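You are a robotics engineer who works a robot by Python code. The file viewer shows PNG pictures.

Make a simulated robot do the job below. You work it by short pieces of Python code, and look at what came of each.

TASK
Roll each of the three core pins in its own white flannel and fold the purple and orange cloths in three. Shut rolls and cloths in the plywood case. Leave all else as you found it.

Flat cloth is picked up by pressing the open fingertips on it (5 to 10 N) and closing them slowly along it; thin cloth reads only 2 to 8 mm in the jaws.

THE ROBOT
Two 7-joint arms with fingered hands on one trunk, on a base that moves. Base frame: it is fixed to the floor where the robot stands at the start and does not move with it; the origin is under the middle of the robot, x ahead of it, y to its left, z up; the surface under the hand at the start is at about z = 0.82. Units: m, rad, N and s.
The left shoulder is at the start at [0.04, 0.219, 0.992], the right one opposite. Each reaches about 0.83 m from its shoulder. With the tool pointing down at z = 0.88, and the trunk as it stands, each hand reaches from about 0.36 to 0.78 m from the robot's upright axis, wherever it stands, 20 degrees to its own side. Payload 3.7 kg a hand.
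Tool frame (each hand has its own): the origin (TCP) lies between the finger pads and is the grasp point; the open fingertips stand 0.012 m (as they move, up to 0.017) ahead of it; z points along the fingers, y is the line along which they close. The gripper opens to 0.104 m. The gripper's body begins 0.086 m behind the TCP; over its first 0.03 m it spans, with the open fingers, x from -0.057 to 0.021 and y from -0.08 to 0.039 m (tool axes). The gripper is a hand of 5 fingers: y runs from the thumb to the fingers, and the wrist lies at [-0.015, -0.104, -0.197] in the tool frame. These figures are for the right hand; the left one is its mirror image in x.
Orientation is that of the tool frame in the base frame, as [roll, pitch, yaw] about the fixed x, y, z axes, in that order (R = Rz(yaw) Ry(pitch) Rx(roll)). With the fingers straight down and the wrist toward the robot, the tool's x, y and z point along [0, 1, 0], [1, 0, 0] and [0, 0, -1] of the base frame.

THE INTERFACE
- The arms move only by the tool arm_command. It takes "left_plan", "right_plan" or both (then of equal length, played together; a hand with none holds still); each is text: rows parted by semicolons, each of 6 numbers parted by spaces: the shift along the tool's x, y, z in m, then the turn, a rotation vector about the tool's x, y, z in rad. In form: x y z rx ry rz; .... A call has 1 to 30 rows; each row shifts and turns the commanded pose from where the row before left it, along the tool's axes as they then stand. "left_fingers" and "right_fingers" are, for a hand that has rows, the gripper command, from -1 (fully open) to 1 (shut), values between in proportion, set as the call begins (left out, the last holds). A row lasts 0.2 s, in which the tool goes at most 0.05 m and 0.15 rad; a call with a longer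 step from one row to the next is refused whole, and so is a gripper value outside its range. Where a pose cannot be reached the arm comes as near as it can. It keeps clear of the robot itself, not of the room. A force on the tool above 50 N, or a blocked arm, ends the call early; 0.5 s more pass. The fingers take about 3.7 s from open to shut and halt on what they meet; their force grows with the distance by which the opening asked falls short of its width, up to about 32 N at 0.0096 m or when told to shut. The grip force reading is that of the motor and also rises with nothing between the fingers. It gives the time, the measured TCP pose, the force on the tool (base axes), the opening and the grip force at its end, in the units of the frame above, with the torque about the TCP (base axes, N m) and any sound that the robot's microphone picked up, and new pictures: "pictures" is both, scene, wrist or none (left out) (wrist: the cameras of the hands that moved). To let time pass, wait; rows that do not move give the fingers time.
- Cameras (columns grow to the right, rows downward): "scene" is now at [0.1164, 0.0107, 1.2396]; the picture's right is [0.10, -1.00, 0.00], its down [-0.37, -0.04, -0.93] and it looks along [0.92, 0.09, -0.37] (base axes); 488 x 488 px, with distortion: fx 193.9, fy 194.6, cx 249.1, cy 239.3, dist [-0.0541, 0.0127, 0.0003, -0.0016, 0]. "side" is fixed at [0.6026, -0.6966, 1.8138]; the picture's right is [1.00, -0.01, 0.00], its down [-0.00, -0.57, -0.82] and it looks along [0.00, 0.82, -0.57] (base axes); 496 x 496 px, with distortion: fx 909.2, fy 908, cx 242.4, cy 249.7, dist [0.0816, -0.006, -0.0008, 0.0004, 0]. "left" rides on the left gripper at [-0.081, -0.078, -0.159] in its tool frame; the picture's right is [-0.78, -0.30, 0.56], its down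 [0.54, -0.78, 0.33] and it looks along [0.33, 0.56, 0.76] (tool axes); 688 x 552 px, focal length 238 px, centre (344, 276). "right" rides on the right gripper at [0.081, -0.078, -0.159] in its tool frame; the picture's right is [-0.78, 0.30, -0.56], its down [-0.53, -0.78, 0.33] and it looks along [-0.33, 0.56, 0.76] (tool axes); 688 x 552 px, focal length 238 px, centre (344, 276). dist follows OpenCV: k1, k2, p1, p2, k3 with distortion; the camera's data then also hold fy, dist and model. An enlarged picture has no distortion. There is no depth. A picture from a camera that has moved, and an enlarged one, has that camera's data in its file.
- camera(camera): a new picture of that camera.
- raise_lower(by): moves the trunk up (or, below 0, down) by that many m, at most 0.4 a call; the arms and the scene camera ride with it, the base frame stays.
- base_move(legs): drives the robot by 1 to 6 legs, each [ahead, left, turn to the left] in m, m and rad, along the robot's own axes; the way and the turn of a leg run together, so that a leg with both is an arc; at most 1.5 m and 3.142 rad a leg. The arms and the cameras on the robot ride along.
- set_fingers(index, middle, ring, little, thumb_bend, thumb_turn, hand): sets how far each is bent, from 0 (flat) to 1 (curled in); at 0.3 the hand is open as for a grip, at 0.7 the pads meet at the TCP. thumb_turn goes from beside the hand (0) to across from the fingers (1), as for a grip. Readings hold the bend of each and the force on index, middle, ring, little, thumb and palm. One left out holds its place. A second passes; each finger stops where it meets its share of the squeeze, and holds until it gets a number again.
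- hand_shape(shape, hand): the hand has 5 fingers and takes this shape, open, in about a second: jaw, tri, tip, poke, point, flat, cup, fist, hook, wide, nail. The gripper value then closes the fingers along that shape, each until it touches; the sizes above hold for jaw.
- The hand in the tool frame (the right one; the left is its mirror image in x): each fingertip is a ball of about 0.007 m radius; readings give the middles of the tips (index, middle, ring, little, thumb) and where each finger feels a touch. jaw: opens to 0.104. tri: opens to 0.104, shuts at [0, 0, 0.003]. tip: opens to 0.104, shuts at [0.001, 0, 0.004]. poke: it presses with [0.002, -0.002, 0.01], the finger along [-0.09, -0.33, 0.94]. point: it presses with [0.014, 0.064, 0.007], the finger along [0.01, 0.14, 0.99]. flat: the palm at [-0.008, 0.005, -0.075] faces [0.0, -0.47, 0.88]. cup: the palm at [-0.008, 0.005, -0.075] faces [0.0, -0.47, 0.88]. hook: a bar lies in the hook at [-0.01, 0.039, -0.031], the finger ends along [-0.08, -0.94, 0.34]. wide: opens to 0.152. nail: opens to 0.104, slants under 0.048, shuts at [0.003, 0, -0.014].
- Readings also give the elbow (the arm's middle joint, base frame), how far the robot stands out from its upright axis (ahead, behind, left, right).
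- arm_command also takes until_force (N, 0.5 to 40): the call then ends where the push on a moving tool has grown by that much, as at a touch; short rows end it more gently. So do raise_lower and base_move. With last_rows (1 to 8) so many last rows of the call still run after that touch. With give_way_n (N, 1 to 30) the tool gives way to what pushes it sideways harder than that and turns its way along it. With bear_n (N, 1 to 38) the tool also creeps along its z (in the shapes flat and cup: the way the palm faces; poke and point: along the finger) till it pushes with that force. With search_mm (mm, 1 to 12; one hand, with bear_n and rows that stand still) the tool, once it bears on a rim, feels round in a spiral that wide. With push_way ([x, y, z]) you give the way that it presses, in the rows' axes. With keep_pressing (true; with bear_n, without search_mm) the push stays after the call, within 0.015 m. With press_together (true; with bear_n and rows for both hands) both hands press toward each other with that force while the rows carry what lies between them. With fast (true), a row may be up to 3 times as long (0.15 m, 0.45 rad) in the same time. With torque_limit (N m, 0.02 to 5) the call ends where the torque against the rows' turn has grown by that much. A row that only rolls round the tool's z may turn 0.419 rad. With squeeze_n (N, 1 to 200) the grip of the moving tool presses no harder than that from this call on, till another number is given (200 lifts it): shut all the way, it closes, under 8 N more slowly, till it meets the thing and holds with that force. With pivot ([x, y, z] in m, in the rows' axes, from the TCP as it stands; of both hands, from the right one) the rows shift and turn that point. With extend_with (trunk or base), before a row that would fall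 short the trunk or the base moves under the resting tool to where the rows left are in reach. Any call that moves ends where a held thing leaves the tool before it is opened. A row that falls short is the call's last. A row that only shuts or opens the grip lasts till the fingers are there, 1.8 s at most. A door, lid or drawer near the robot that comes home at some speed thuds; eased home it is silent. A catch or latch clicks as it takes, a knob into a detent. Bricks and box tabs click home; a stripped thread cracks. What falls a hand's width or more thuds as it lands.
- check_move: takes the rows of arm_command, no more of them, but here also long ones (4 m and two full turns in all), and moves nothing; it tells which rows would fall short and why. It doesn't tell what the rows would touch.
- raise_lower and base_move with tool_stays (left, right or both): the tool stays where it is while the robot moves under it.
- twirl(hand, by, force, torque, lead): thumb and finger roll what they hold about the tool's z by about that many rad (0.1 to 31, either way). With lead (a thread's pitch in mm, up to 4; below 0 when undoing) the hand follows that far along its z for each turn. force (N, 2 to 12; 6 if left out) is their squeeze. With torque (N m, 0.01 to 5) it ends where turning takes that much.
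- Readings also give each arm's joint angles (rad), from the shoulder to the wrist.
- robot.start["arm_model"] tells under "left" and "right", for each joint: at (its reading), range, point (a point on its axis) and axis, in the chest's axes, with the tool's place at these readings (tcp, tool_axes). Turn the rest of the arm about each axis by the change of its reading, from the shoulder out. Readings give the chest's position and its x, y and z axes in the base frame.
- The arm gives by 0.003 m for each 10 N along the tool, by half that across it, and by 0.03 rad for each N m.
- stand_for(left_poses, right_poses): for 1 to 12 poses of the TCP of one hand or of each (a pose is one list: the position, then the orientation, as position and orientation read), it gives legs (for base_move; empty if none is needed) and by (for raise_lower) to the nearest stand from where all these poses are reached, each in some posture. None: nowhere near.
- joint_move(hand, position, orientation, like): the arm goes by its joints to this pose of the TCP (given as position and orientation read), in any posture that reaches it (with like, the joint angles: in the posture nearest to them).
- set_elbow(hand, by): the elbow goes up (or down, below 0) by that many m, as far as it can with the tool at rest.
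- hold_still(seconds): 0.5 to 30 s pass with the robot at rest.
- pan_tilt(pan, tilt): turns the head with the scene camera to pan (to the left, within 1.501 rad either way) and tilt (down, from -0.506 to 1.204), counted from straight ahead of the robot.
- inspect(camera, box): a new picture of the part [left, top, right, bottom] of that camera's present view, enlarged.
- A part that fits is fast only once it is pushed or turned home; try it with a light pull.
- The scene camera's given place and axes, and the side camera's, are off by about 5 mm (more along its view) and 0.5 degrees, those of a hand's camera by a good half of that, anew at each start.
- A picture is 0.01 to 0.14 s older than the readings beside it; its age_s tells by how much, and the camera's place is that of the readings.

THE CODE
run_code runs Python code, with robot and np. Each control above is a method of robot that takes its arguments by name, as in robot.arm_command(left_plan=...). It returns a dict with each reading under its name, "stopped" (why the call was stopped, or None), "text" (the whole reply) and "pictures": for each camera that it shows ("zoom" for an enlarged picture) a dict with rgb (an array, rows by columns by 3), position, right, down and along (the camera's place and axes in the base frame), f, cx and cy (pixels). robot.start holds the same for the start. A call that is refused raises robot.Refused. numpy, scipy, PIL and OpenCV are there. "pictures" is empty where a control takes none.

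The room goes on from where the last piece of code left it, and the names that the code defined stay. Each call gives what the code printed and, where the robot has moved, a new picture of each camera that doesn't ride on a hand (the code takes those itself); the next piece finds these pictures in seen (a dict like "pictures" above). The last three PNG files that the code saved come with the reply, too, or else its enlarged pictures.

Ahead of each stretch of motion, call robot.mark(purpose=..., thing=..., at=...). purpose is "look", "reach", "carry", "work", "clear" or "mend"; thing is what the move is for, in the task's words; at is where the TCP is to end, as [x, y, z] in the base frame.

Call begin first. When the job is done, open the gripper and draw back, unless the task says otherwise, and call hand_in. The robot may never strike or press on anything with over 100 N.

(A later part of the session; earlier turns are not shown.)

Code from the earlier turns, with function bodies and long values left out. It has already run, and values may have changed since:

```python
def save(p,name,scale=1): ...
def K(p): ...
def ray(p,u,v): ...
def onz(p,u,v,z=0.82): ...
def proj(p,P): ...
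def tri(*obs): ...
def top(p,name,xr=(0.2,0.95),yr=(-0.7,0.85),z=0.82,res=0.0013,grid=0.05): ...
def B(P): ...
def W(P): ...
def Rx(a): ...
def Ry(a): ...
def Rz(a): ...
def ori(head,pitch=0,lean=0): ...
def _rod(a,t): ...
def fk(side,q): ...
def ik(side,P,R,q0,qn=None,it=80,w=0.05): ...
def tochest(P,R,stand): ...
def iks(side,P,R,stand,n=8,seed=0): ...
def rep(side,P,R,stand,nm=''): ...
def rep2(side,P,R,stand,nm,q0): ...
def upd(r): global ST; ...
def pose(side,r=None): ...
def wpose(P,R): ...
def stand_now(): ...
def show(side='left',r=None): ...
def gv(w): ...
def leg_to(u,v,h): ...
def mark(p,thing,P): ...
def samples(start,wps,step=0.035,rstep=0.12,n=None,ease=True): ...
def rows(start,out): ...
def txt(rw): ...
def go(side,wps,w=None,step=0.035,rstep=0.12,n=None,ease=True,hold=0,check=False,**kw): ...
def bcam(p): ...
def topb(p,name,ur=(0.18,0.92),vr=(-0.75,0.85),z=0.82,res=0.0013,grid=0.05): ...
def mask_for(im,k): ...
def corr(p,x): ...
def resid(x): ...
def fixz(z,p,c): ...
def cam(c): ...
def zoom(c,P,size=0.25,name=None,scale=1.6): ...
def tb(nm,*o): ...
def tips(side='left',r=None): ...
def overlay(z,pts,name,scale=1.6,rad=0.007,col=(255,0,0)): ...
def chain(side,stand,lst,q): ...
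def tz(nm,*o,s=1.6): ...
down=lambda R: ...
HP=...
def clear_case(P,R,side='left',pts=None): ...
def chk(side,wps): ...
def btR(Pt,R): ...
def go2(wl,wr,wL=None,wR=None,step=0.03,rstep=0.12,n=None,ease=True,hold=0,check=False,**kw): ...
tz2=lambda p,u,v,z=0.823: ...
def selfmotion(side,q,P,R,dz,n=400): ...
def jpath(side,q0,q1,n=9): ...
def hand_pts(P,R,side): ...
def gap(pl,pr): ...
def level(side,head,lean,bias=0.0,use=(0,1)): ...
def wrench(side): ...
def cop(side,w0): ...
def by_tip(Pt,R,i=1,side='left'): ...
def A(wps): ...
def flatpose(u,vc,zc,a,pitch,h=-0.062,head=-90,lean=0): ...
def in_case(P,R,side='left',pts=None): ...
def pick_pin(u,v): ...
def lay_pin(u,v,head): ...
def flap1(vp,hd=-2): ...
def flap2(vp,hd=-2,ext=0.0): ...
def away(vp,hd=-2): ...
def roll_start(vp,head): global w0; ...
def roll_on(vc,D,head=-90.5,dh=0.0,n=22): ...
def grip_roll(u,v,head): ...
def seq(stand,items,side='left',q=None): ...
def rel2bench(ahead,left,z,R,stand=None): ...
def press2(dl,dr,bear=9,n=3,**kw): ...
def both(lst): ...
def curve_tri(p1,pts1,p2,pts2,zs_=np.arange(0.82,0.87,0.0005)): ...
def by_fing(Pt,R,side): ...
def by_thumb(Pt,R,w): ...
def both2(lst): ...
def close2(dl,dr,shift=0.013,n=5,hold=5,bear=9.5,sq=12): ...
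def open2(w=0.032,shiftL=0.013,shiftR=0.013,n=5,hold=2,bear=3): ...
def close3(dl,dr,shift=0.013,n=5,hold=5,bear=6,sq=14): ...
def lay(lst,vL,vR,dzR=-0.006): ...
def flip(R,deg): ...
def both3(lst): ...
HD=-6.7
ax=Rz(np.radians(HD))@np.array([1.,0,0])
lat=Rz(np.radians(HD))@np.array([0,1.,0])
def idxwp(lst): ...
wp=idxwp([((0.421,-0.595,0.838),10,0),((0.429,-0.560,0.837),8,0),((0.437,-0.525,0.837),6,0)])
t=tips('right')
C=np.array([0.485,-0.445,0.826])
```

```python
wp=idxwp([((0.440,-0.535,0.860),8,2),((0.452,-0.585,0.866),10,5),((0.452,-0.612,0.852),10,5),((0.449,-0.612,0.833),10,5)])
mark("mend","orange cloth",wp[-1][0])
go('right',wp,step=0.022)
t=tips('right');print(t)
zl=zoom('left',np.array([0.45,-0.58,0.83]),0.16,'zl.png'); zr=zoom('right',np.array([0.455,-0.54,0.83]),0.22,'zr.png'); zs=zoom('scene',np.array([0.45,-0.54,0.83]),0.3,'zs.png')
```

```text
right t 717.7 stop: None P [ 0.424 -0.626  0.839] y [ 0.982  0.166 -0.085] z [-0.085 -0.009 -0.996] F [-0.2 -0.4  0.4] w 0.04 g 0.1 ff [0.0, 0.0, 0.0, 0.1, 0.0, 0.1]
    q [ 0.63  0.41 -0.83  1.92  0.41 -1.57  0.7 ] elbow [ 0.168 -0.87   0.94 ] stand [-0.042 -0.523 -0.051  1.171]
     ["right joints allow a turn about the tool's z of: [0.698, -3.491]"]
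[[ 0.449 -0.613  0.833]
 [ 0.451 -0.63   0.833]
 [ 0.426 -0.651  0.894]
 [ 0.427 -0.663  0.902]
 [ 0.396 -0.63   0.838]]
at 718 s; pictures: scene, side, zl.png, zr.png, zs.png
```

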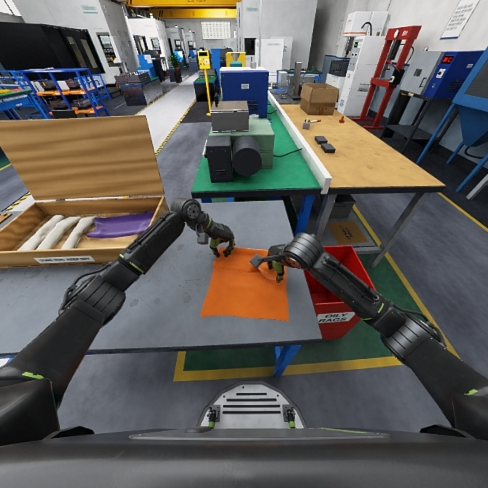

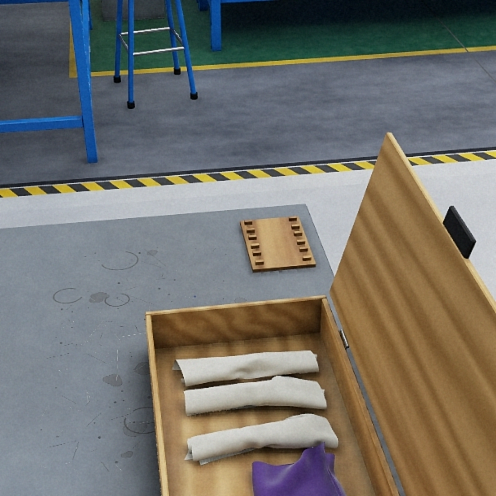

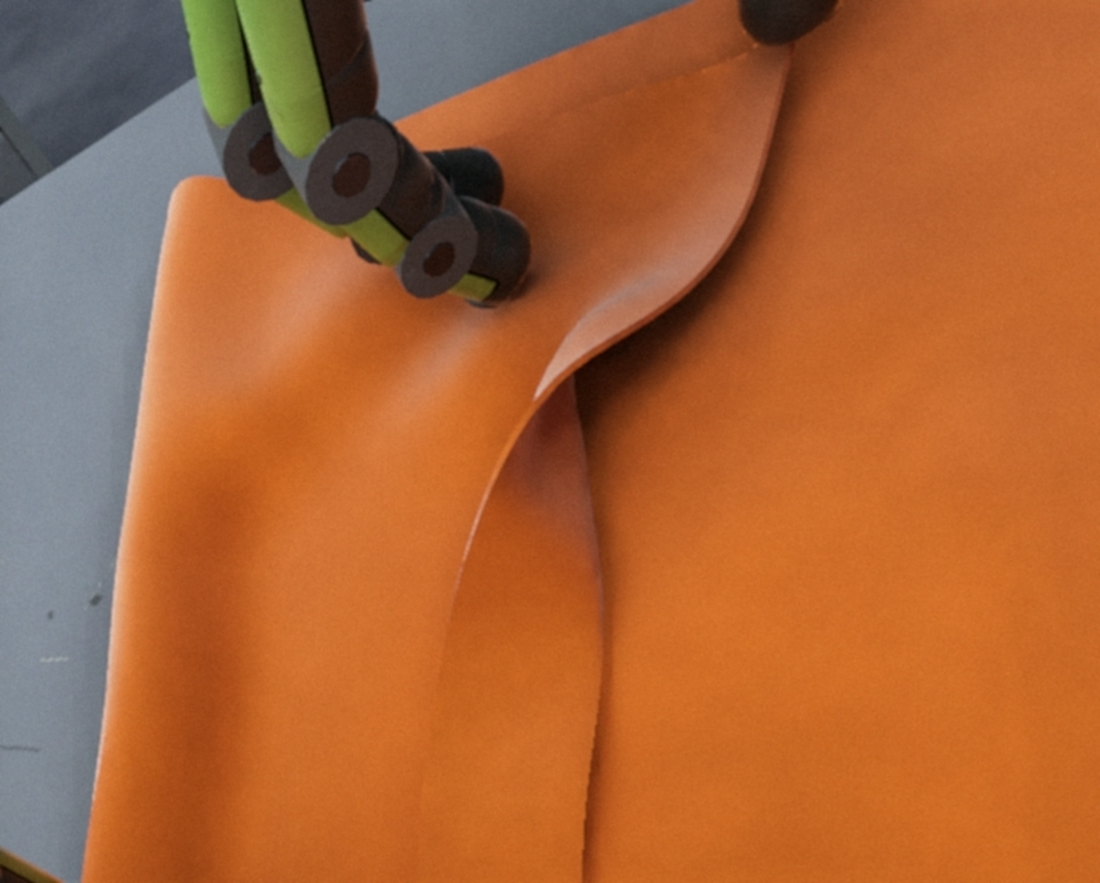

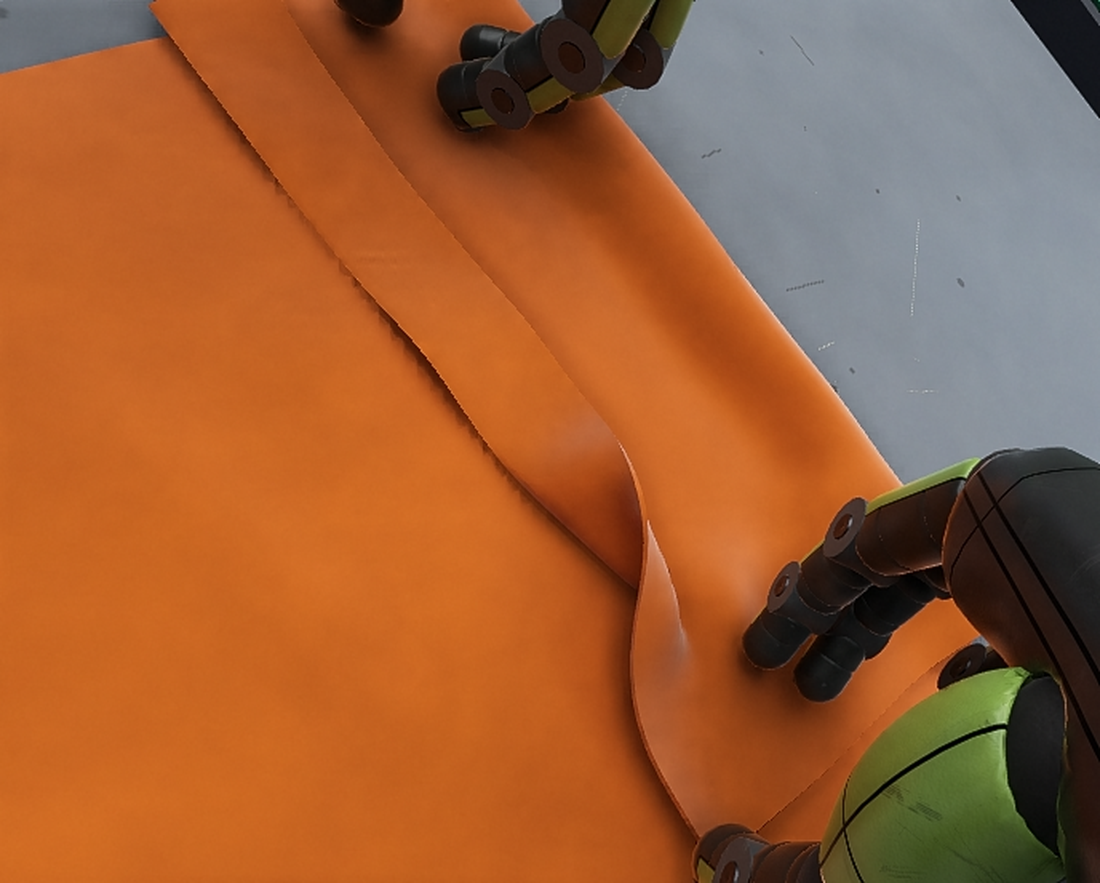

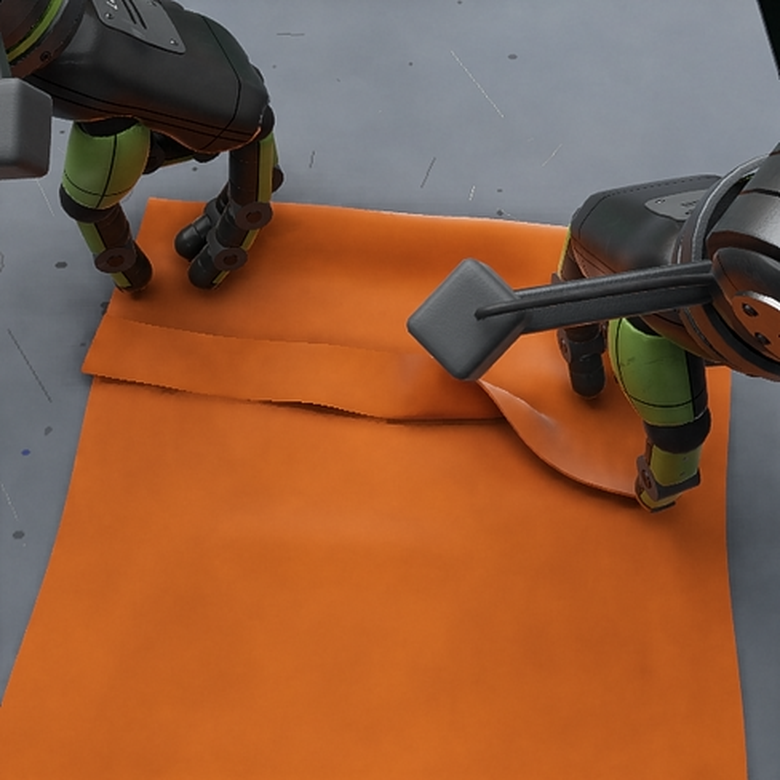

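```python
print([B(onz(zr,x/1.6,y/1.6,0.824)).round(3) for x,y in [(636,587),(500,462),(425,355),(330,248),(245,135),(152,5)]])
print([B(onz(zr,x/1.6,y/1.6,0.827)).round(3) for x,y in [(620,445),(560,365),(450,235),(370,130),(285,5)]])
print(B(onz(zr,771/1.6,643/1.6,0.833)).round(3))
```

```text
[array([ 0.443, -0.579,  0.824]), array([ 0.445, -0.534,  0.824]), array([ 0.453, -0.505,  0.824]), array([ 0.458, -0.474,  0.824]), array([ 0.465, -0.444,  0.824]), array([ 0.474, -0.412,  0.824])]
[array([ 0.47 , -0.552,  0.827]), array([ 0.476, -0.527,  0.827]), array([ 0.483, -0.487,  0.827]), array([ 0.489, -0.457,  0.827]), array([ 0.499, -0.423,  0.827])]
[ 0.452 -0.616  0.833]
at 718 s; pictures: none, as the robot has not moved
```

```python
wp=idxwp([((0.447,-0.590,0.8335),8,3),((0.446,-0.560,0.8335),8,1),((0.447,-0.531,0.8335),8,0),((0.450,-0.518,0.8335),8,0)])
print([gap(pose('left'),w) for w in wp])
mark("mend","orange cloth",wp[-1][0])
go('right',wp,n=10)
t=tips('right');print(t)
zl=zoom('left',np.array([0.455,-0.53,0.83]),0.24,'zl.png'); zr=zoom('right',np.array([0.455,-0.50,0.83]),0.24,'zr.png')
```

```text
[(0.089, 30, 30), (0.07, 3, 3), (0.053, 3, 3), (0.045, 3, 3)]
right t 720.1 stop: None P [ 0.424 -0.529  0.838] y [ 0.99   0.141 -0.006] z [-0.005 -0.008 -1.   ] F [ 0.1 -0.   0.3] w 0.04 g 0.1 ff [0.0, 0.1, 0.1, 0.0, 0.0, 0.0]
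    q [ 0.66  0.18 -0.98  1.82  0.18 -1.6   0.85] elbow [ 0.189 -0.797  0.929] stand [-0.042 -0.523 -0.051  1.17 ]
     ["right joints allow a turn about the tool's z of: [0.873, -3.491]"]
[[ 0.45  -0.517  0.833]
 [ 0.452 -0.534  0.834]
 [ 0.421 -0.554  0.893]
 [ 0.421 -0.566  0.9  ]
 [ 0.396 -0.533  0.835]]
at 720 s; pictures: scene, side, zl.png, zr.png
```

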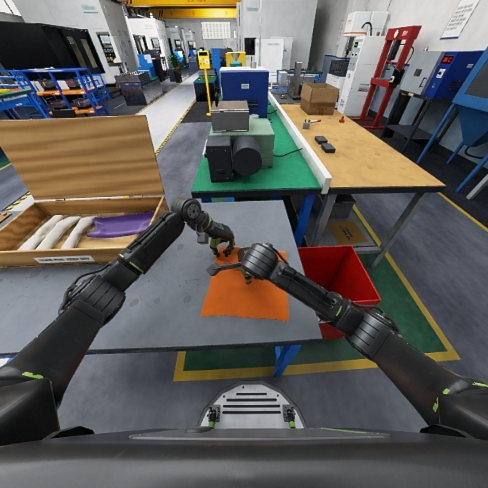

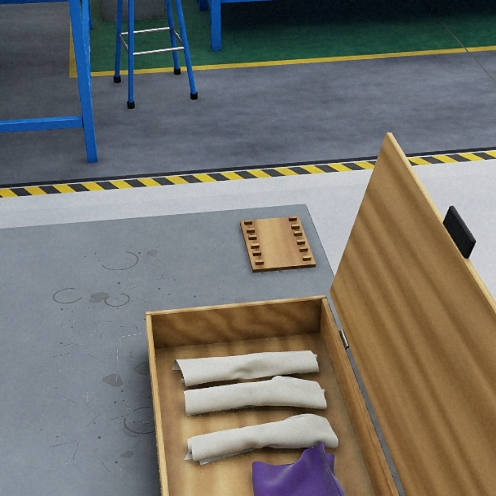

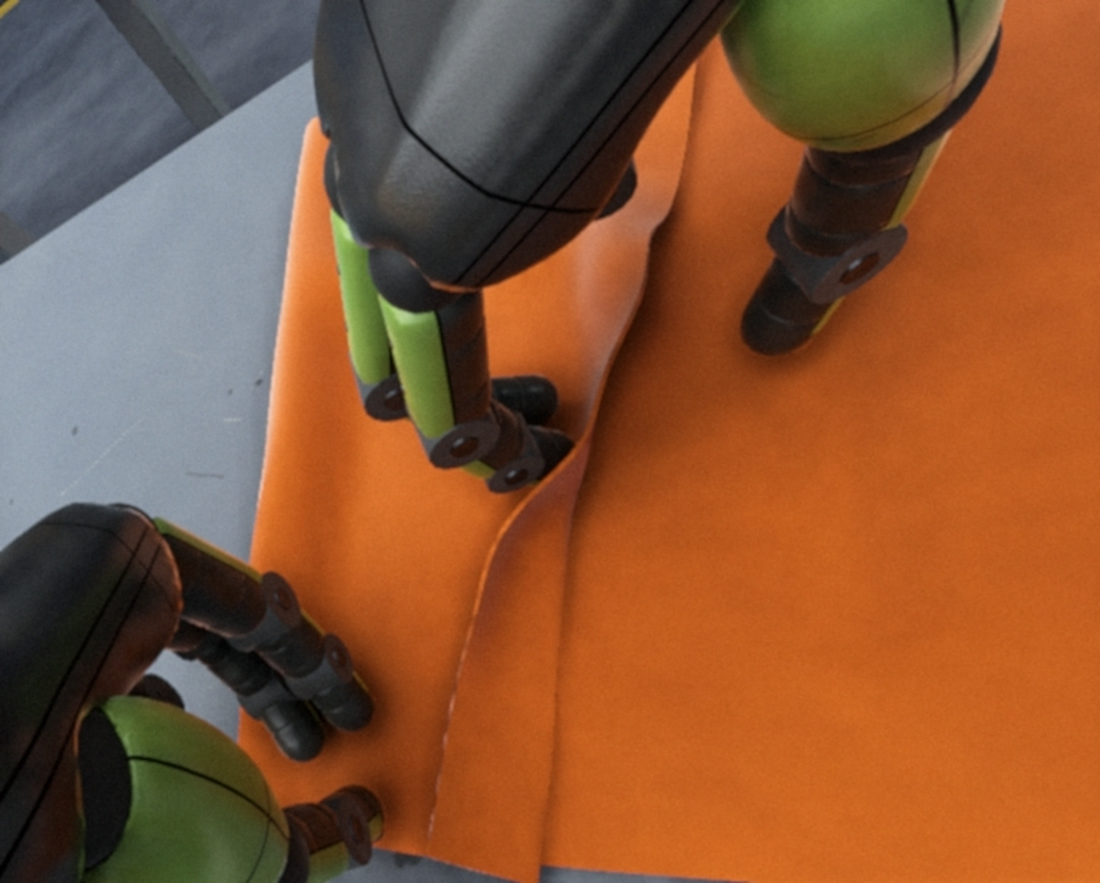

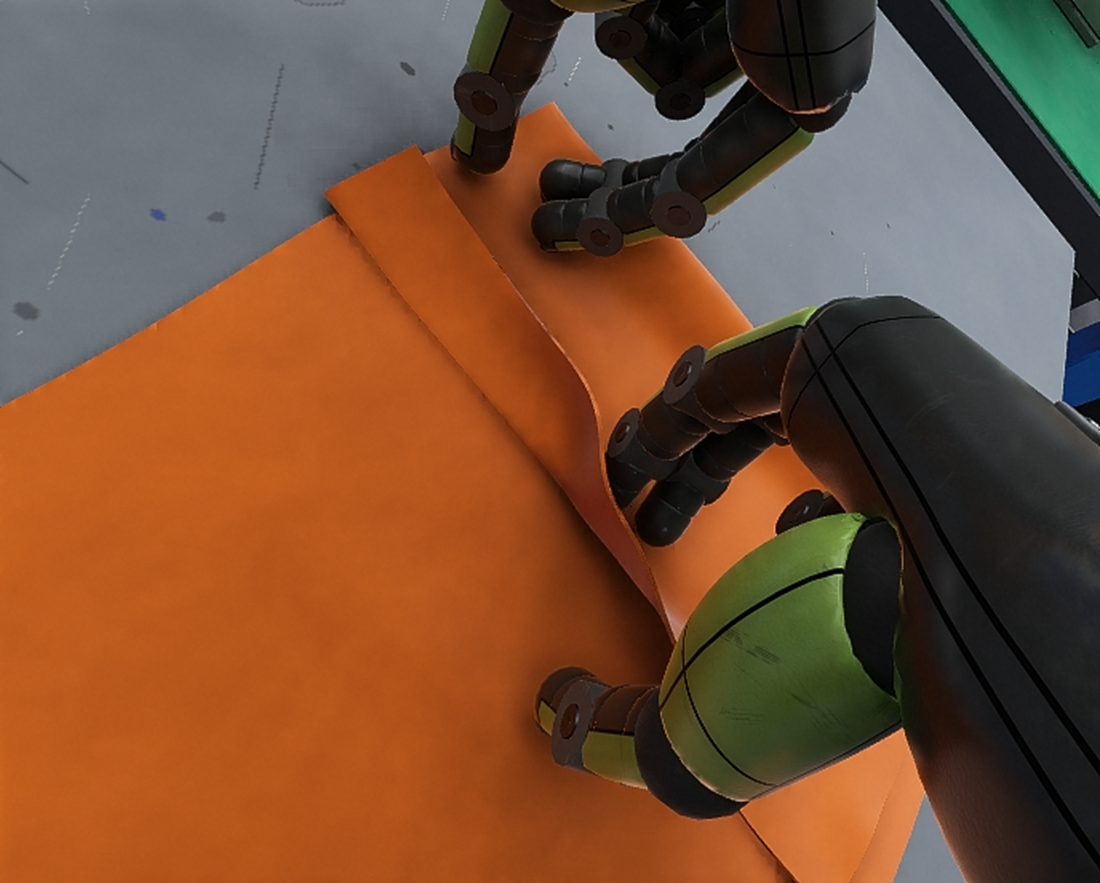

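```python
for p,h in [((0.453,-0.505,0.8335),8),((0.454,-0.49,0.8335),12),((0.456,-0.475,0.8335),16),((0.458,-0.46,0.8335),20),((0.445,-0.47,0.835),20),((0.44,-0.48,0.835),15)]:
    w=idxwp([(p,h,0)])[0]; print(p,gap(pose('left'),w))
```

```text
(0.453, -0.505, 0.8335) (0.038, 3, 4)
(0.454, -0.49, 0.8335) (0.029, 3, 4)
(0.456, -0.475, 0.8335) (0.023, 3, 4)
(0.458, -0.46, 0.8335) (0.024, 3, 4)
(0.445, -0.47, 0.835) (0.034, 3, 4)
(0.44, -0.48, 0.835) (0.04, 3, 4)
at 720 s; pictures: none, as the robot has not moved
```

```python
print(HP['tri'].round(3))
PLc,RLc=pose('left'); camL=PLc+RLc@[-0.081,-0.078,-0.159]; wrL=PLc+RLc@[0.015,-0.104,-0.197]
print(camL,wrL)
for p,h in [((0.454,-0.49,0.8335),12),((0.456,-0.475,0.8335),16),((0.456,-0.46,0.8335),20),((0.452,-0.45,0.8335),25)]:
    P,R=idxwp([(p,h,0)])[0]; cr=P+R@[0.081,-0.078,-0.159]; wr_=P+R@[-0.015,-0.104,-0.197]; mid=P+R@[-0.015,-0.06,-0.14]
    print(p,'cam-cam',np.linalg.norm(cr-camL).round(3),'camL-wristR',np.linalg.norm(wr_-camL).round(3),'camL-bodyR',np.linalg.norm(mid-camL).round(3),cr.round(3))
```

```text
[[-0.009  0.02   0.004  0.009]
 [ 0.009  0.02   0.004  0.009]
 [ 0.    -0.02   0.003  0.009]
 [-0.012  0.038 -0.025  0.011]
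 [ 0.012  0.045 -0.03   0.011]
 [ 0.028  0.025 -0.03   0.011]
 [ 0.046  0.018 -0.04   0.011]
 [ 0.028  0.    -0.033  0.011]
 [ 0.046  0.    -0.042  0.011]
 [ 0.046  0.025 -0.075  0.012]
 [ 0.012  0.03  -0.075  0.012]
 [ 0.045 -0.03  -0.11   0.014]
 [-0.01  -0.03  -0.11   0.014]
 [ 0.    -0.052 -0.06   0.017]
 [ 0.015 -0.068 -0.15   0.04 ]
 [ 0.015 -0.104 -0.197  0.045]
 [-0.006  0.022 -0.078  0.017]
 [-0.006  0.    -0.095  0.017]
 [-0.006 -0.022 -0.11   0.017]
 [ 0.018  0.022 -0.078  0.017]
 [ 0.018  0.    -0.095  0.017]
 [ 0.018 -0.022 -0.11   0.017]
 [ 0.042  0.022 -0.078  0.017]
 [ 0.042  0.    -0.095  0.017]
 [ 0.042 -0.022 -0.11   0.017]
 [ 0.    -0.042 -0.126  0.02 ]
 [ 0.03  -0.042 -0.126  0.02 ]
 [-0.02  -0.085 -0.175  0.012]
 [-0.045 -0.085 -0.172  0.012]
 [-0.065 -0.085 -0.17   0.014]
 [-0.086 -0.086 -0.17   0.022]]
[ 0.424 -0.428  1.009] [ 0.505 -0.373  1.05 ]
(0.454, -0.49, 0.8335) cam-cam 0.089 camL-wristR 0.148 camL-bodyR 0.119 [ 0.336 -0.441  0.997]
(0.456, -0.475, 0.8335) cam-cam 0.09 camL-wristR 0.14 camL-bodyR 0.109 [ 0.335 -0.434  0.997]
(0.456, -0.46, 0.8335) cam-cam 0.092 camL-wristR 0.132 camL-bodyR 0.099 [ 0.332 -0.428  0.997]
(0.452, -0.45, 0.8335) cam-cam 0.098 camL-wristR 0.13 camL-bodyR 0.095 [ 0.326 -0.429  0.997]
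at 720 s; pictures: none, as the robot has not moved
```

```python
wp=idxwp([((0.454,-0.495,0.8335),12,0),((0.458,-0.472,0.8335),16,0),((0.460,-0.453,0.834),20,0),((0.452,-0.441,0.835),22,0),((0.438,-0.438,0.836),22,0)])
print([gap(pose('left'),w) for w in wp])
mark("mend","orange cloth",wp[-1][0])
go('right',wp,n=10)
t=tips('right');print(t)
zl=zoom('left',np.array([0.45,-0.50,0.83]),0.3,'zl.png'); zr=zoom('right',np.array([0.455,-0.47,0.83]),0.3,'zr.png'); zs=zoom('scene',np.array([0.43,-0.54,0.83]),0.38,'zs.png')
```

```text
[(0.03, 3, 4), (0.022, 3, 4), (0.024, 16, 22), (0.027, 16, 22), (0.035, 30, 14)]
right t 723.3 stop: None P [ 0.416 -0.458  0.84 ] y [0.927 0.376 0.01 ] z [ 0.009  0.004 -1.   ] F [ 0.1 -0.   0.3] w 0.04 g 0.0 ff [0.0, 0.0, 0.0, 0.1, 0.0, 0.1]
    q [ 0.71  0.06 -1.04  1.72  0.24 -1.49  0.71] elbow [ 0.202 -0.76   0.936] stand [-0.042 -0.523 -0.051  1.17 ]
     ["right joints allow a turn about the tool's z of: [0.873, -2.443]"]
[[ 0.438 -0.439  0.836]
 [ 0.444 -0.456  0.837]
 [ 0.419 -0.484  0.895]
 [ 0.421 -0.495  0.902]
 [ 0.39  -0.468  0.837]]
at 723 s; pictures: scene, side, zl.png, zr.png, zs.png
```

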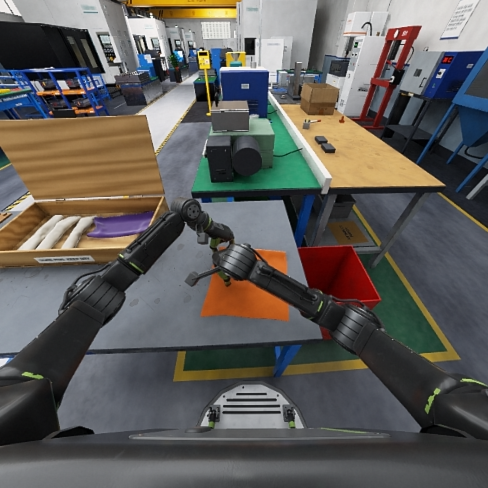

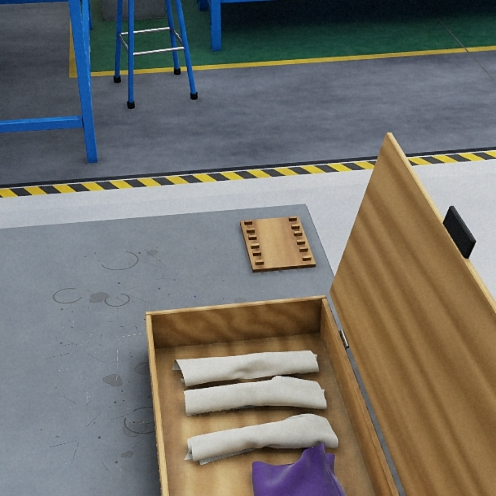

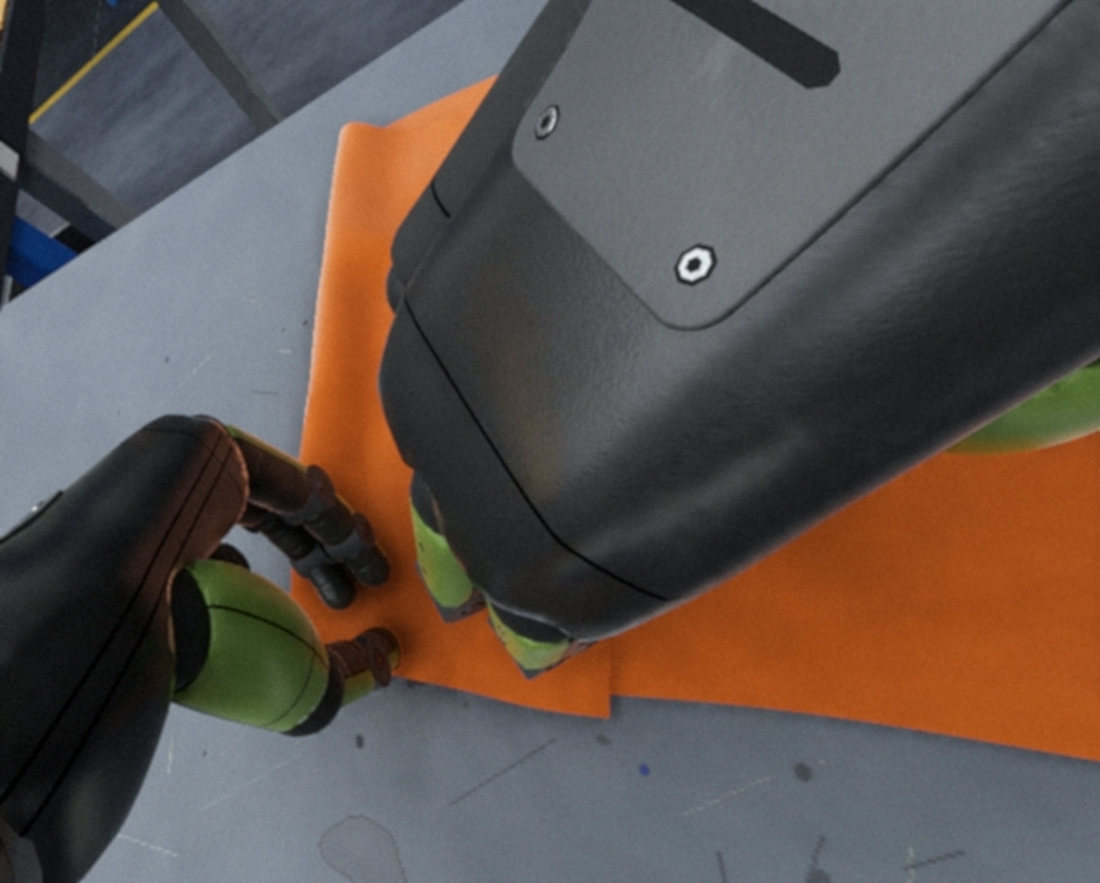

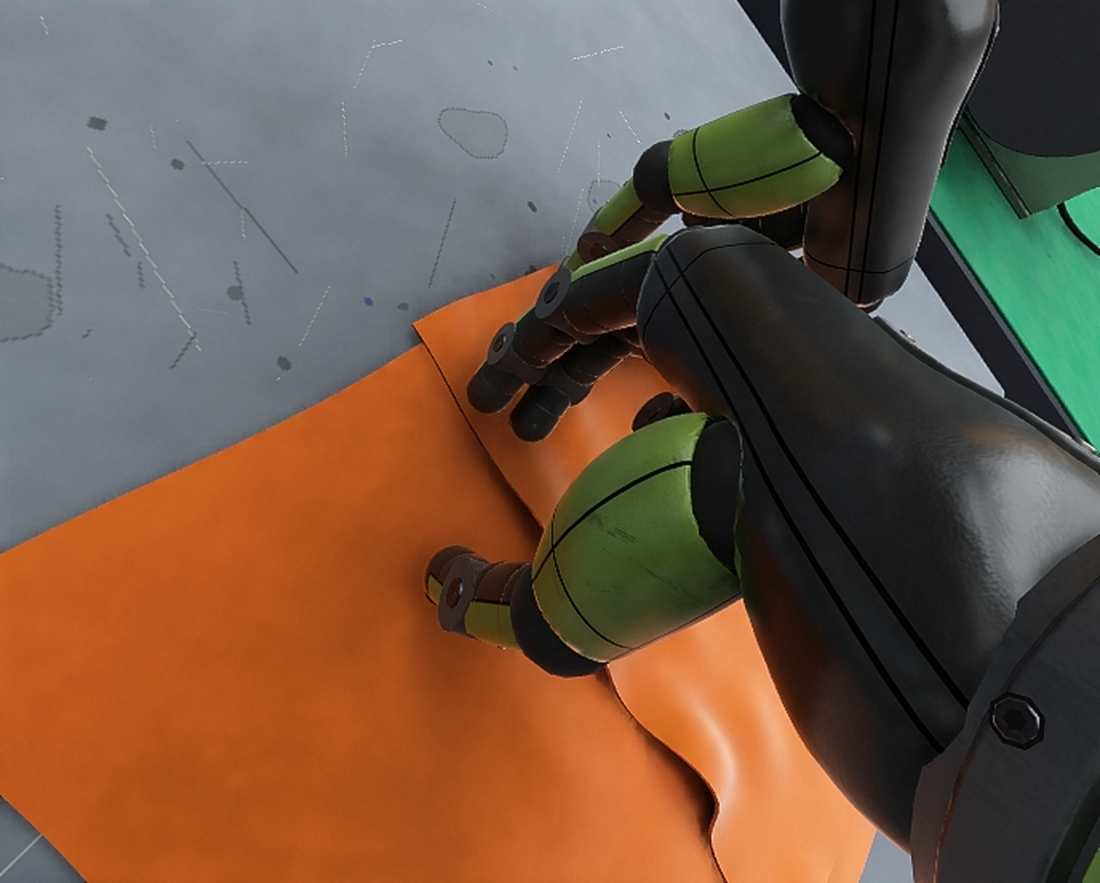

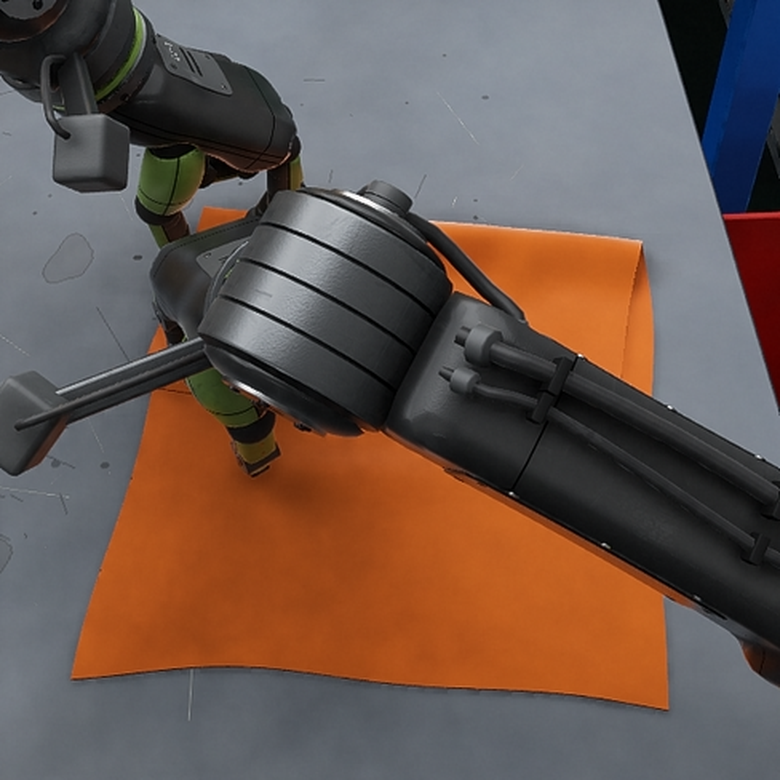

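```python
E=[B(onz(zs,x/1.6,y/1.6,0.823)).round(3) for x,y in [(72,678),(120,673),(200,667),(330,680),(480,690),(610,700),(668,709)]]; print(E)
print([B(onz(zs,x/1.6,y/1.6,0.823)).round(3) for x,y in [(100,565),(665,600)]], [B(onz(zs,x/1.6,y/1.6,0.832)).round(3) for x,y in [(202,208),(642,241)]])
RL=ori(-30+HD,0.2); RR=ori(30+HD,1.0)
cL=np.array([0.297+0.004,-0.397,0]); cR=np.array([0.272+0.002,-0.647,0])
print(ax,lat)
```

```text
[array([ 0.298, -0.396,  0.823]), array([ 0.299, -0.417,  0.823]), array([ 0.3  , -0.45 ,  0.823]), array([ 0.291, -0.506,  0.823]), array([ 0.284, -0.569,  0.823]), array([ 0.277, -0.623,  0.823]), array([ 0.272, -0.647,  0.823])]
[array([ 0.349, -0.403,  0.823]), array([ 0.319, -0.654,  0.823])] [array([ 0.554, -0.438,  0.832]), array([ 0.518, -0.679,  0.832])]
[ 0.993 -0.117  0.   ] [0.117 0.993 0.   ]
at 723 s; pictures: none, as the robot has not moved
```

```python
w_=0.026
TL=np.array([0.308,-0.419,0.835]); TR=np.array([0.281,-0.626,0.829])
PL=by_thumb(TL,RL,w_)+[0,0,0.016]; PR=by_thumb(TR,RR,w_)+[0,0,0.016]
pl,rl=pose('left'); pr,rr=pose('right')
wl=[(pl+[0,0.004,0.02],rl),(pl+[-0.02,0.025,0.04],ori(-62,6)),(np.array([0.40,-0.41,0.885]),ori(-48,3)),(PL+[0.008,0,0.012],RL),(PL,RL)]
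wr=[(pr+[-0.012,-0.015,0.018],rr),(np.array([0.37,-0.53,0.872]),RR),(np.array([0.325,-0.595,0.868]),RR),(PR+[0.004,0.003,0.008],RR),(PR,RR)]
n=13
sl_=samples(pose('left'),wl,0.03,0.12,n,True); sr_=samples(pose('right'),wr,0.03,0.12,n,True)
print([gap(a,b)[0] for a,b in zip(sl_,sr_)])
print(PL,PR); print(go2(wl,wr,n=n,check=True))
```

```text
[0.045, 0.052, 0.048, 0.05, 0.056, 0.061, 0.068, 0.076, 0.078, 0.075, 0.074, 0.077, 0.079]
[ 0.325 -0.432  0.854] [ 0.3   -0.618  0.848]
every row is in reach
left fingertips at the last pose, as now bent (base frame): [[0.392, -0.395, 0.849], [0.399, -0.379, 0.849], [0.389, -0.355, 0.908], [0.393, -0.345, 0.915], [0.371, -0.374, 0.85]]
right fingertips at the last pose, as now bent (base frame): [[0.404, -0.546, 0.844], [0.414, -0.561, 0.844], [0.394, -0.592, 0.903], [0.398, -0.602, 0.91], [0.362, -0.582, 0.846]]
at 723 s; pictures: scene, side
```

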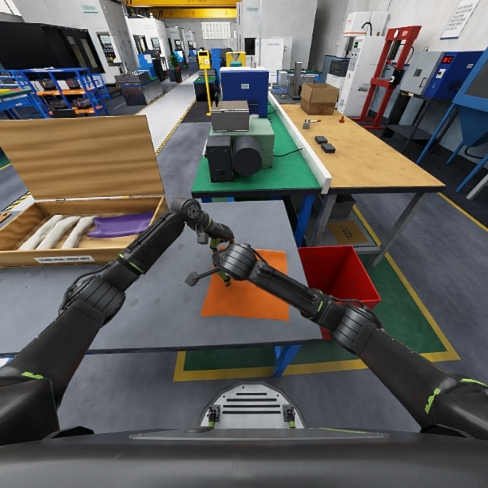

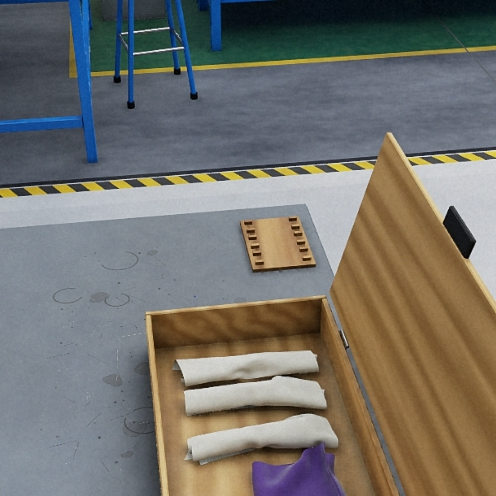

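```python
mark("reach","orange cloth",PL)
go2(wl,wr,wL=w_,wR=w_,n=n)
tl=tips('left');tr=tips('right');print(tl[[0,1,4]],tr[[0,1,4]])
zl=zoom('left',tl[4]+[0.005,0,-0.02],0.12,'zl.png'); zr=zoom('right',tr[4]+[0.005,0,-0.02],0.12,'zr.png'); zs=zoom('scene',np.array([0.41,-0.54,0.83]),0.42,'zs.png')
```

```text
left t 726.3 stop: None P [ 0.324 -0.432  0.853] y [ 0.801 -0.599 -0.002] z [ 0.002  0.005 -1.   ] F [-0.2  0.  -0.1] w 0.0271 g 0.1 ff [0.1, 0.0, 0.0, 0.1, 0.1, 0.0]
    q [ 0.38  0.74 -0.74  2.36  0.57 -1.4   0.48] elbow [ 0.125 -0.111  0.952] stand [-0.042 -0.523 -0.051  1.172]
     ["left joints allow a turn about the tool's z of: [4.014, -0.873]", "right joints allow a turn about the tool's z of: [0.524, -4.189]"]
right t 726.3 stop: None P [ 0.3   -0.618  0.849] y [ 0.918  0.397 -0.019] z [-0.017 -0.007 -1.   ] F [-0.1 -0.3  0.1] w 0.0266 g 0.0 ff [0.0, 0.1, 0.1, 0.1, 0.1, 0.0]
    q [ 0.43  0.6  -0.9   2.37  0.37 -1.57  0.7 ] elbow [ 0.105 -0.919  0.931] stand [-0.042 -0.523 -0.051  1.172]
     ["left joints allow a turn about the tool's z of: [4.014, -0.873]", "right joints allow a turn about the tool's z of: [0.524, -4.189]"]
[[ 0.335 -0.451  0.85 ]
 [ 0.346 -0.438  0.849]
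 [ 0.308 -0.42   0.85 ]] [[ 0.315 -0.602  0.845]
 [ 0.321 -0.619  0.845]
 [ 0.28  -0.626  0.846]]
at 726 s; pictures: scene, side, zl.png, zr.png, zs.png
```

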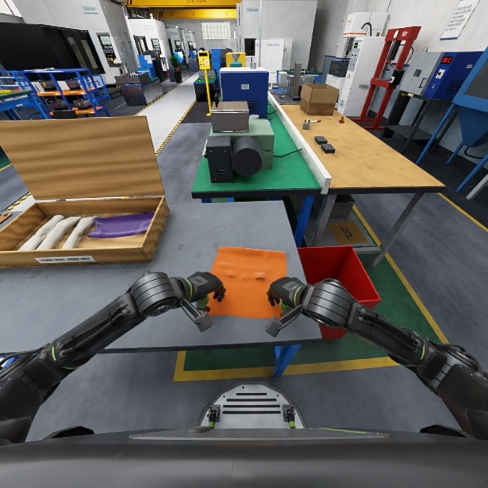

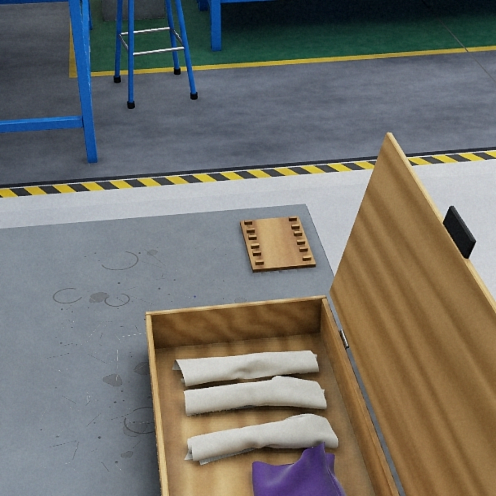

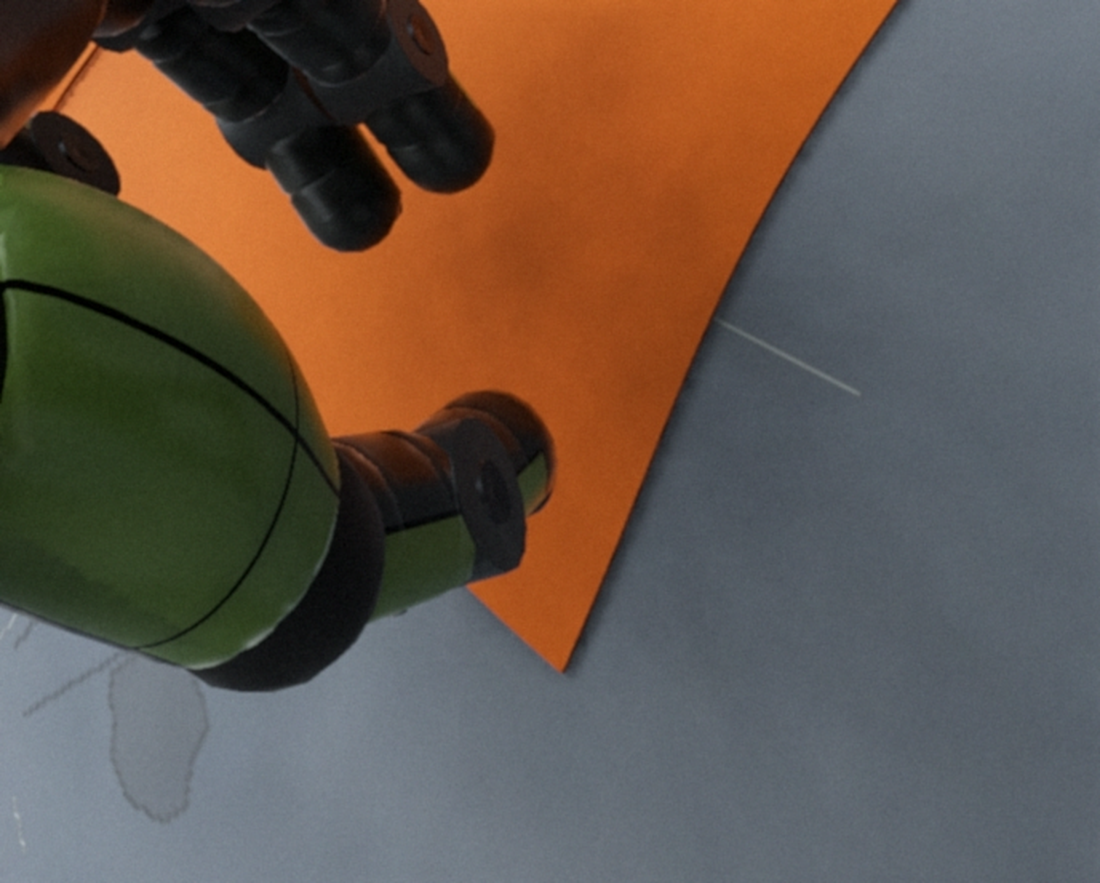

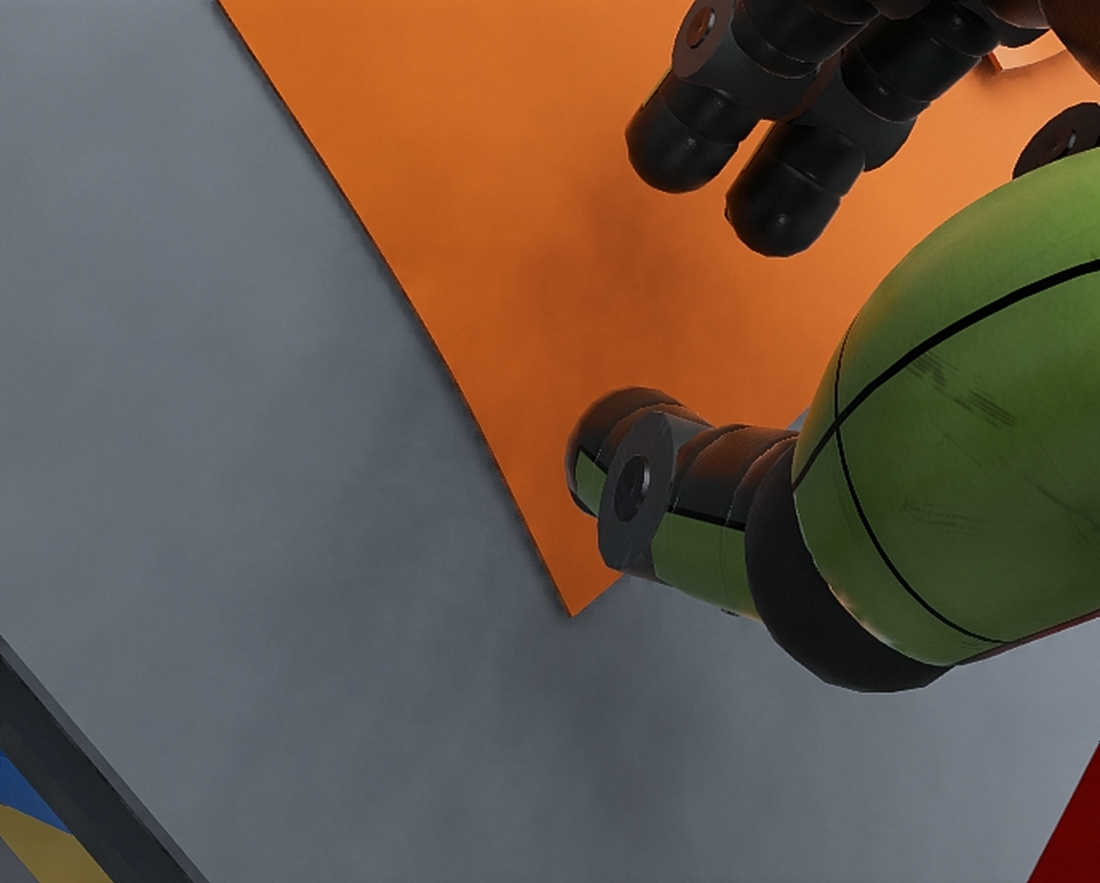

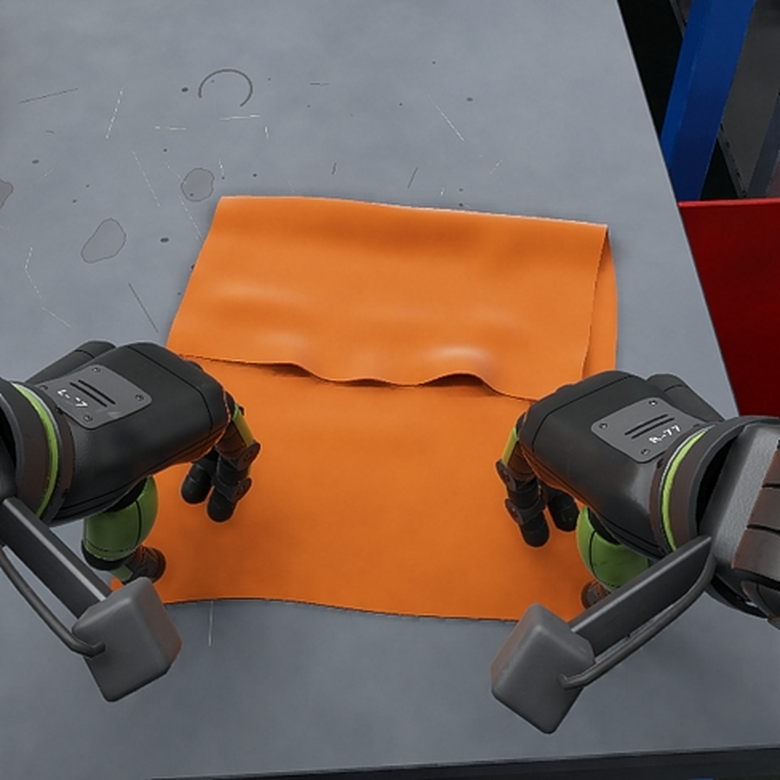

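```python
print('L',[B(onz(zl,x/1.6,y/1.6,0.829)).round(4) for x,y in [(563,672),(640,490),(715,317),(810,140),(468,590)]], 'idx',B(onz(zl,443/1.6,142/1.6,tl[0][2])).round(4),'th',B(onz(zl,497/1.6,452/1.6,tl[4][2])).round(4))
print('R',[B(onz(zr,x/1.6,y/1.6,0.823)).round(4) for x,y in [(572,617),(490,450),(400,283),(300,125),(620,578)]], 'idx',B(onz(zr,678/1.6,141/1.6,tr[0][2])).round(4),'th',B(onz(zr,630/1.6,452/1.6,tr[4][2])).round(4))
print([B(onz(zs,x/1.6,y/1.6,0.825)).round(3) for x,y in [(168,350),(260,362),(330,380),(420,385),(520,400)]],[B(onz(zs,x/1.6,y/1.6,0.832)).round(3) for x,y in [(220,197),(410,206),(607,225)]])
```

```text
L [array([ 0.298, -0.395,  0.829]), array([ 0.299, -0.42 ,  0.829]), array([ 0.3  , -0.445,  0.829]), array([ 0.299, -0.472,  0.829]), array([ 0.316, -0.396,  0.829])] idx [ 0.338 -0.45   0.85 ] th [ 0.309 -0.418  0.85 ]
R [array([ 0.273, -0.645,  0.823]), array([ 0.279, -0.621,  0.823]), array([ 0.283, -0.596,  0.823]), array([ 0.286, -0.571,  0.823]), array([ 0.282, -0.647,  0.823])] idx [ 0.318 -0.604  0.845] th [ 0.283 -0.629  0.846]
[array([ 0.444, -0.413,  0.825]), array([ 0.433, -0.466,  0.825]), array([ 0.42 , -0.506,  0.825]), array([ 0.414, -0.556,  0.825]), array([ 0.401, -0.61 ,  0.825])] [array([ 0.554, -0.437,  0.832]), array([ 0.54 , -0.557,  0.832]), array([ 0.518, -0.679,  0.832])]
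at 726 s; pictures: none, as the robot has not moved
```

```python
wl0=wrench('left'); wr0=wrench('right')
pl,rl=pose('left'); pr,rr=pose('right')
mark("reach","orange cloth",pl+[-0.004,0,-0.016])
go2([(pl+[-0.004,0,-0.009],RL),(pl+[-0.004,0,-0.019],RL)],[(pr+[-0.001,0,-0.010],RR),(pr+[-0.001,0,-0.020],RR)],n=5,ease=False,until_force=2.5)
press2(0,0,bear=9,n=4)
print(tips('left')[[0,1,4]],tips('right')[[0,1,4]])
```

```text
left t 728.1 stop: stopped in row 5 (right hand): the force on the tool changed by as much as was asked; the commanded pose now lies on the row's line, as far along as the tool got P [ 0.32  -0.431  0.837] y [ 0.8   -0.599 -0.009] z [-0.008  0.004 -1.   ] F [-0.1 -0.2  0.5] w 0.0271 g 0.0 ff [0.0, 0.0, 0.0, 0.0, 0.0, 0.0]
    q [ 0.34  0.74 -0.76  2.34  0.54 -1.35  0.48] elbow [ 0.116 -0.11   0.949] stand [-0.042 -0.523 -0.051  1.172]
     ["left joints allow a turn about the tool's z of: [4.014, -1.396]", "right joints allow a turn about the tool's z of: [0.698, -4.189]", "stopped in row 5 (right hand): the force on the tool changed by as much as was asked; the commanded pose now lies on the row's line, as far along as the tool got"]
right t 728.1 stop: stopped in row 5 (right hand): the force on the tool changed by as much as was asked; the commanded pose now lies on the row's line, as far along as the tool got P [ 0.299 -0.618  0.832] y [ 0.918  0.397 -0.019] z [-0.016 -0.009 -1.   ] F [-0.1 -0.3  1.2] w 0.0267 g 0.0 ff [0.1, 0.0, 0.0, 0.1, 0.0, 0.0]
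    q [ 0.4   0.6  -0.92  2.35  0.33 -1.51  0.7 ] elbow [ 0.095 -0.919  0.928] stand [-0.042 -0.523 -0.051  1.172]
     ["left joints allow a turn about the tool's z of: [4.014, -1.396]", "right joints allow a turn about the tool's z of: [0.698, -4.189]", "stopped in row 5 (right hand): the force on the tool changed by as much as was asked; the commanded pose now lies on the row's line, as far along as the tool got"]
left t 729.3 stop: None P [ 0.321 -0.432  0.836] y [ 0.8   -0.599  0.002] z [ 0.001 -0.001 -1.   ] F [0.  1.  9.1] w 0.0256 g 0.0 ff [0.0, 0.1, 0.0, 0.0, 0.1, 0.1]
    q [ 0.34  0.74 -0.76  2.33  0.53 -1.34  0.48] elbow [ 0.115 -0.11   0.948] stand [-0.042 -0.523 -0.051  1.172]
     ["left joints allow a turn about the tool's z of: [4.014, -1.396]", "right joints allow a turn about the tool's z of: [1.047, -4.189]"]
right t 729.3 stop: None P [ 0.299 -0.617  0.832] y [ 0.918  0.397 -0.009] z [-0.008 -0.003 -1.   ] F [-0.4 -0.4  8.8] w 0.0266 g 0.1 ff [0.1, 0.1, 0.0, 0.1, 0.0, 0.1]
    q [ 0.39  0.61 -0.92  2.34  0.32 -1.5   0.7 ] elbow [ 0.094 -0.92   0.928] stand [-0.042 -0.523 -0.051  1.172]
     ["left joints allow a turn about the tool's z of: [4.014, -1.396]", "right joints allow a turn about the tool's z of: [1.047, -4.189]"]
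('F', array([0.2, 1. , 9.2]), 'cop(tool x,y)', array([0.001, 0.018])) ('F', array([-0.2, -0.1,  8.7]), 'cop(tool x,y)', array([0.004, 0.008]))
[[ 0.331 -0.451  0.833]
 [ 0.341 -0.437  0.832]
 [ 0.304 -0.42   0.833]] [[ 0.313 -0.602  0.827]
 [ 0.32  -0.617  0.828]
 [ 0.279 -0.625  0.828]]
at 729 s; pictures: scene, side
```

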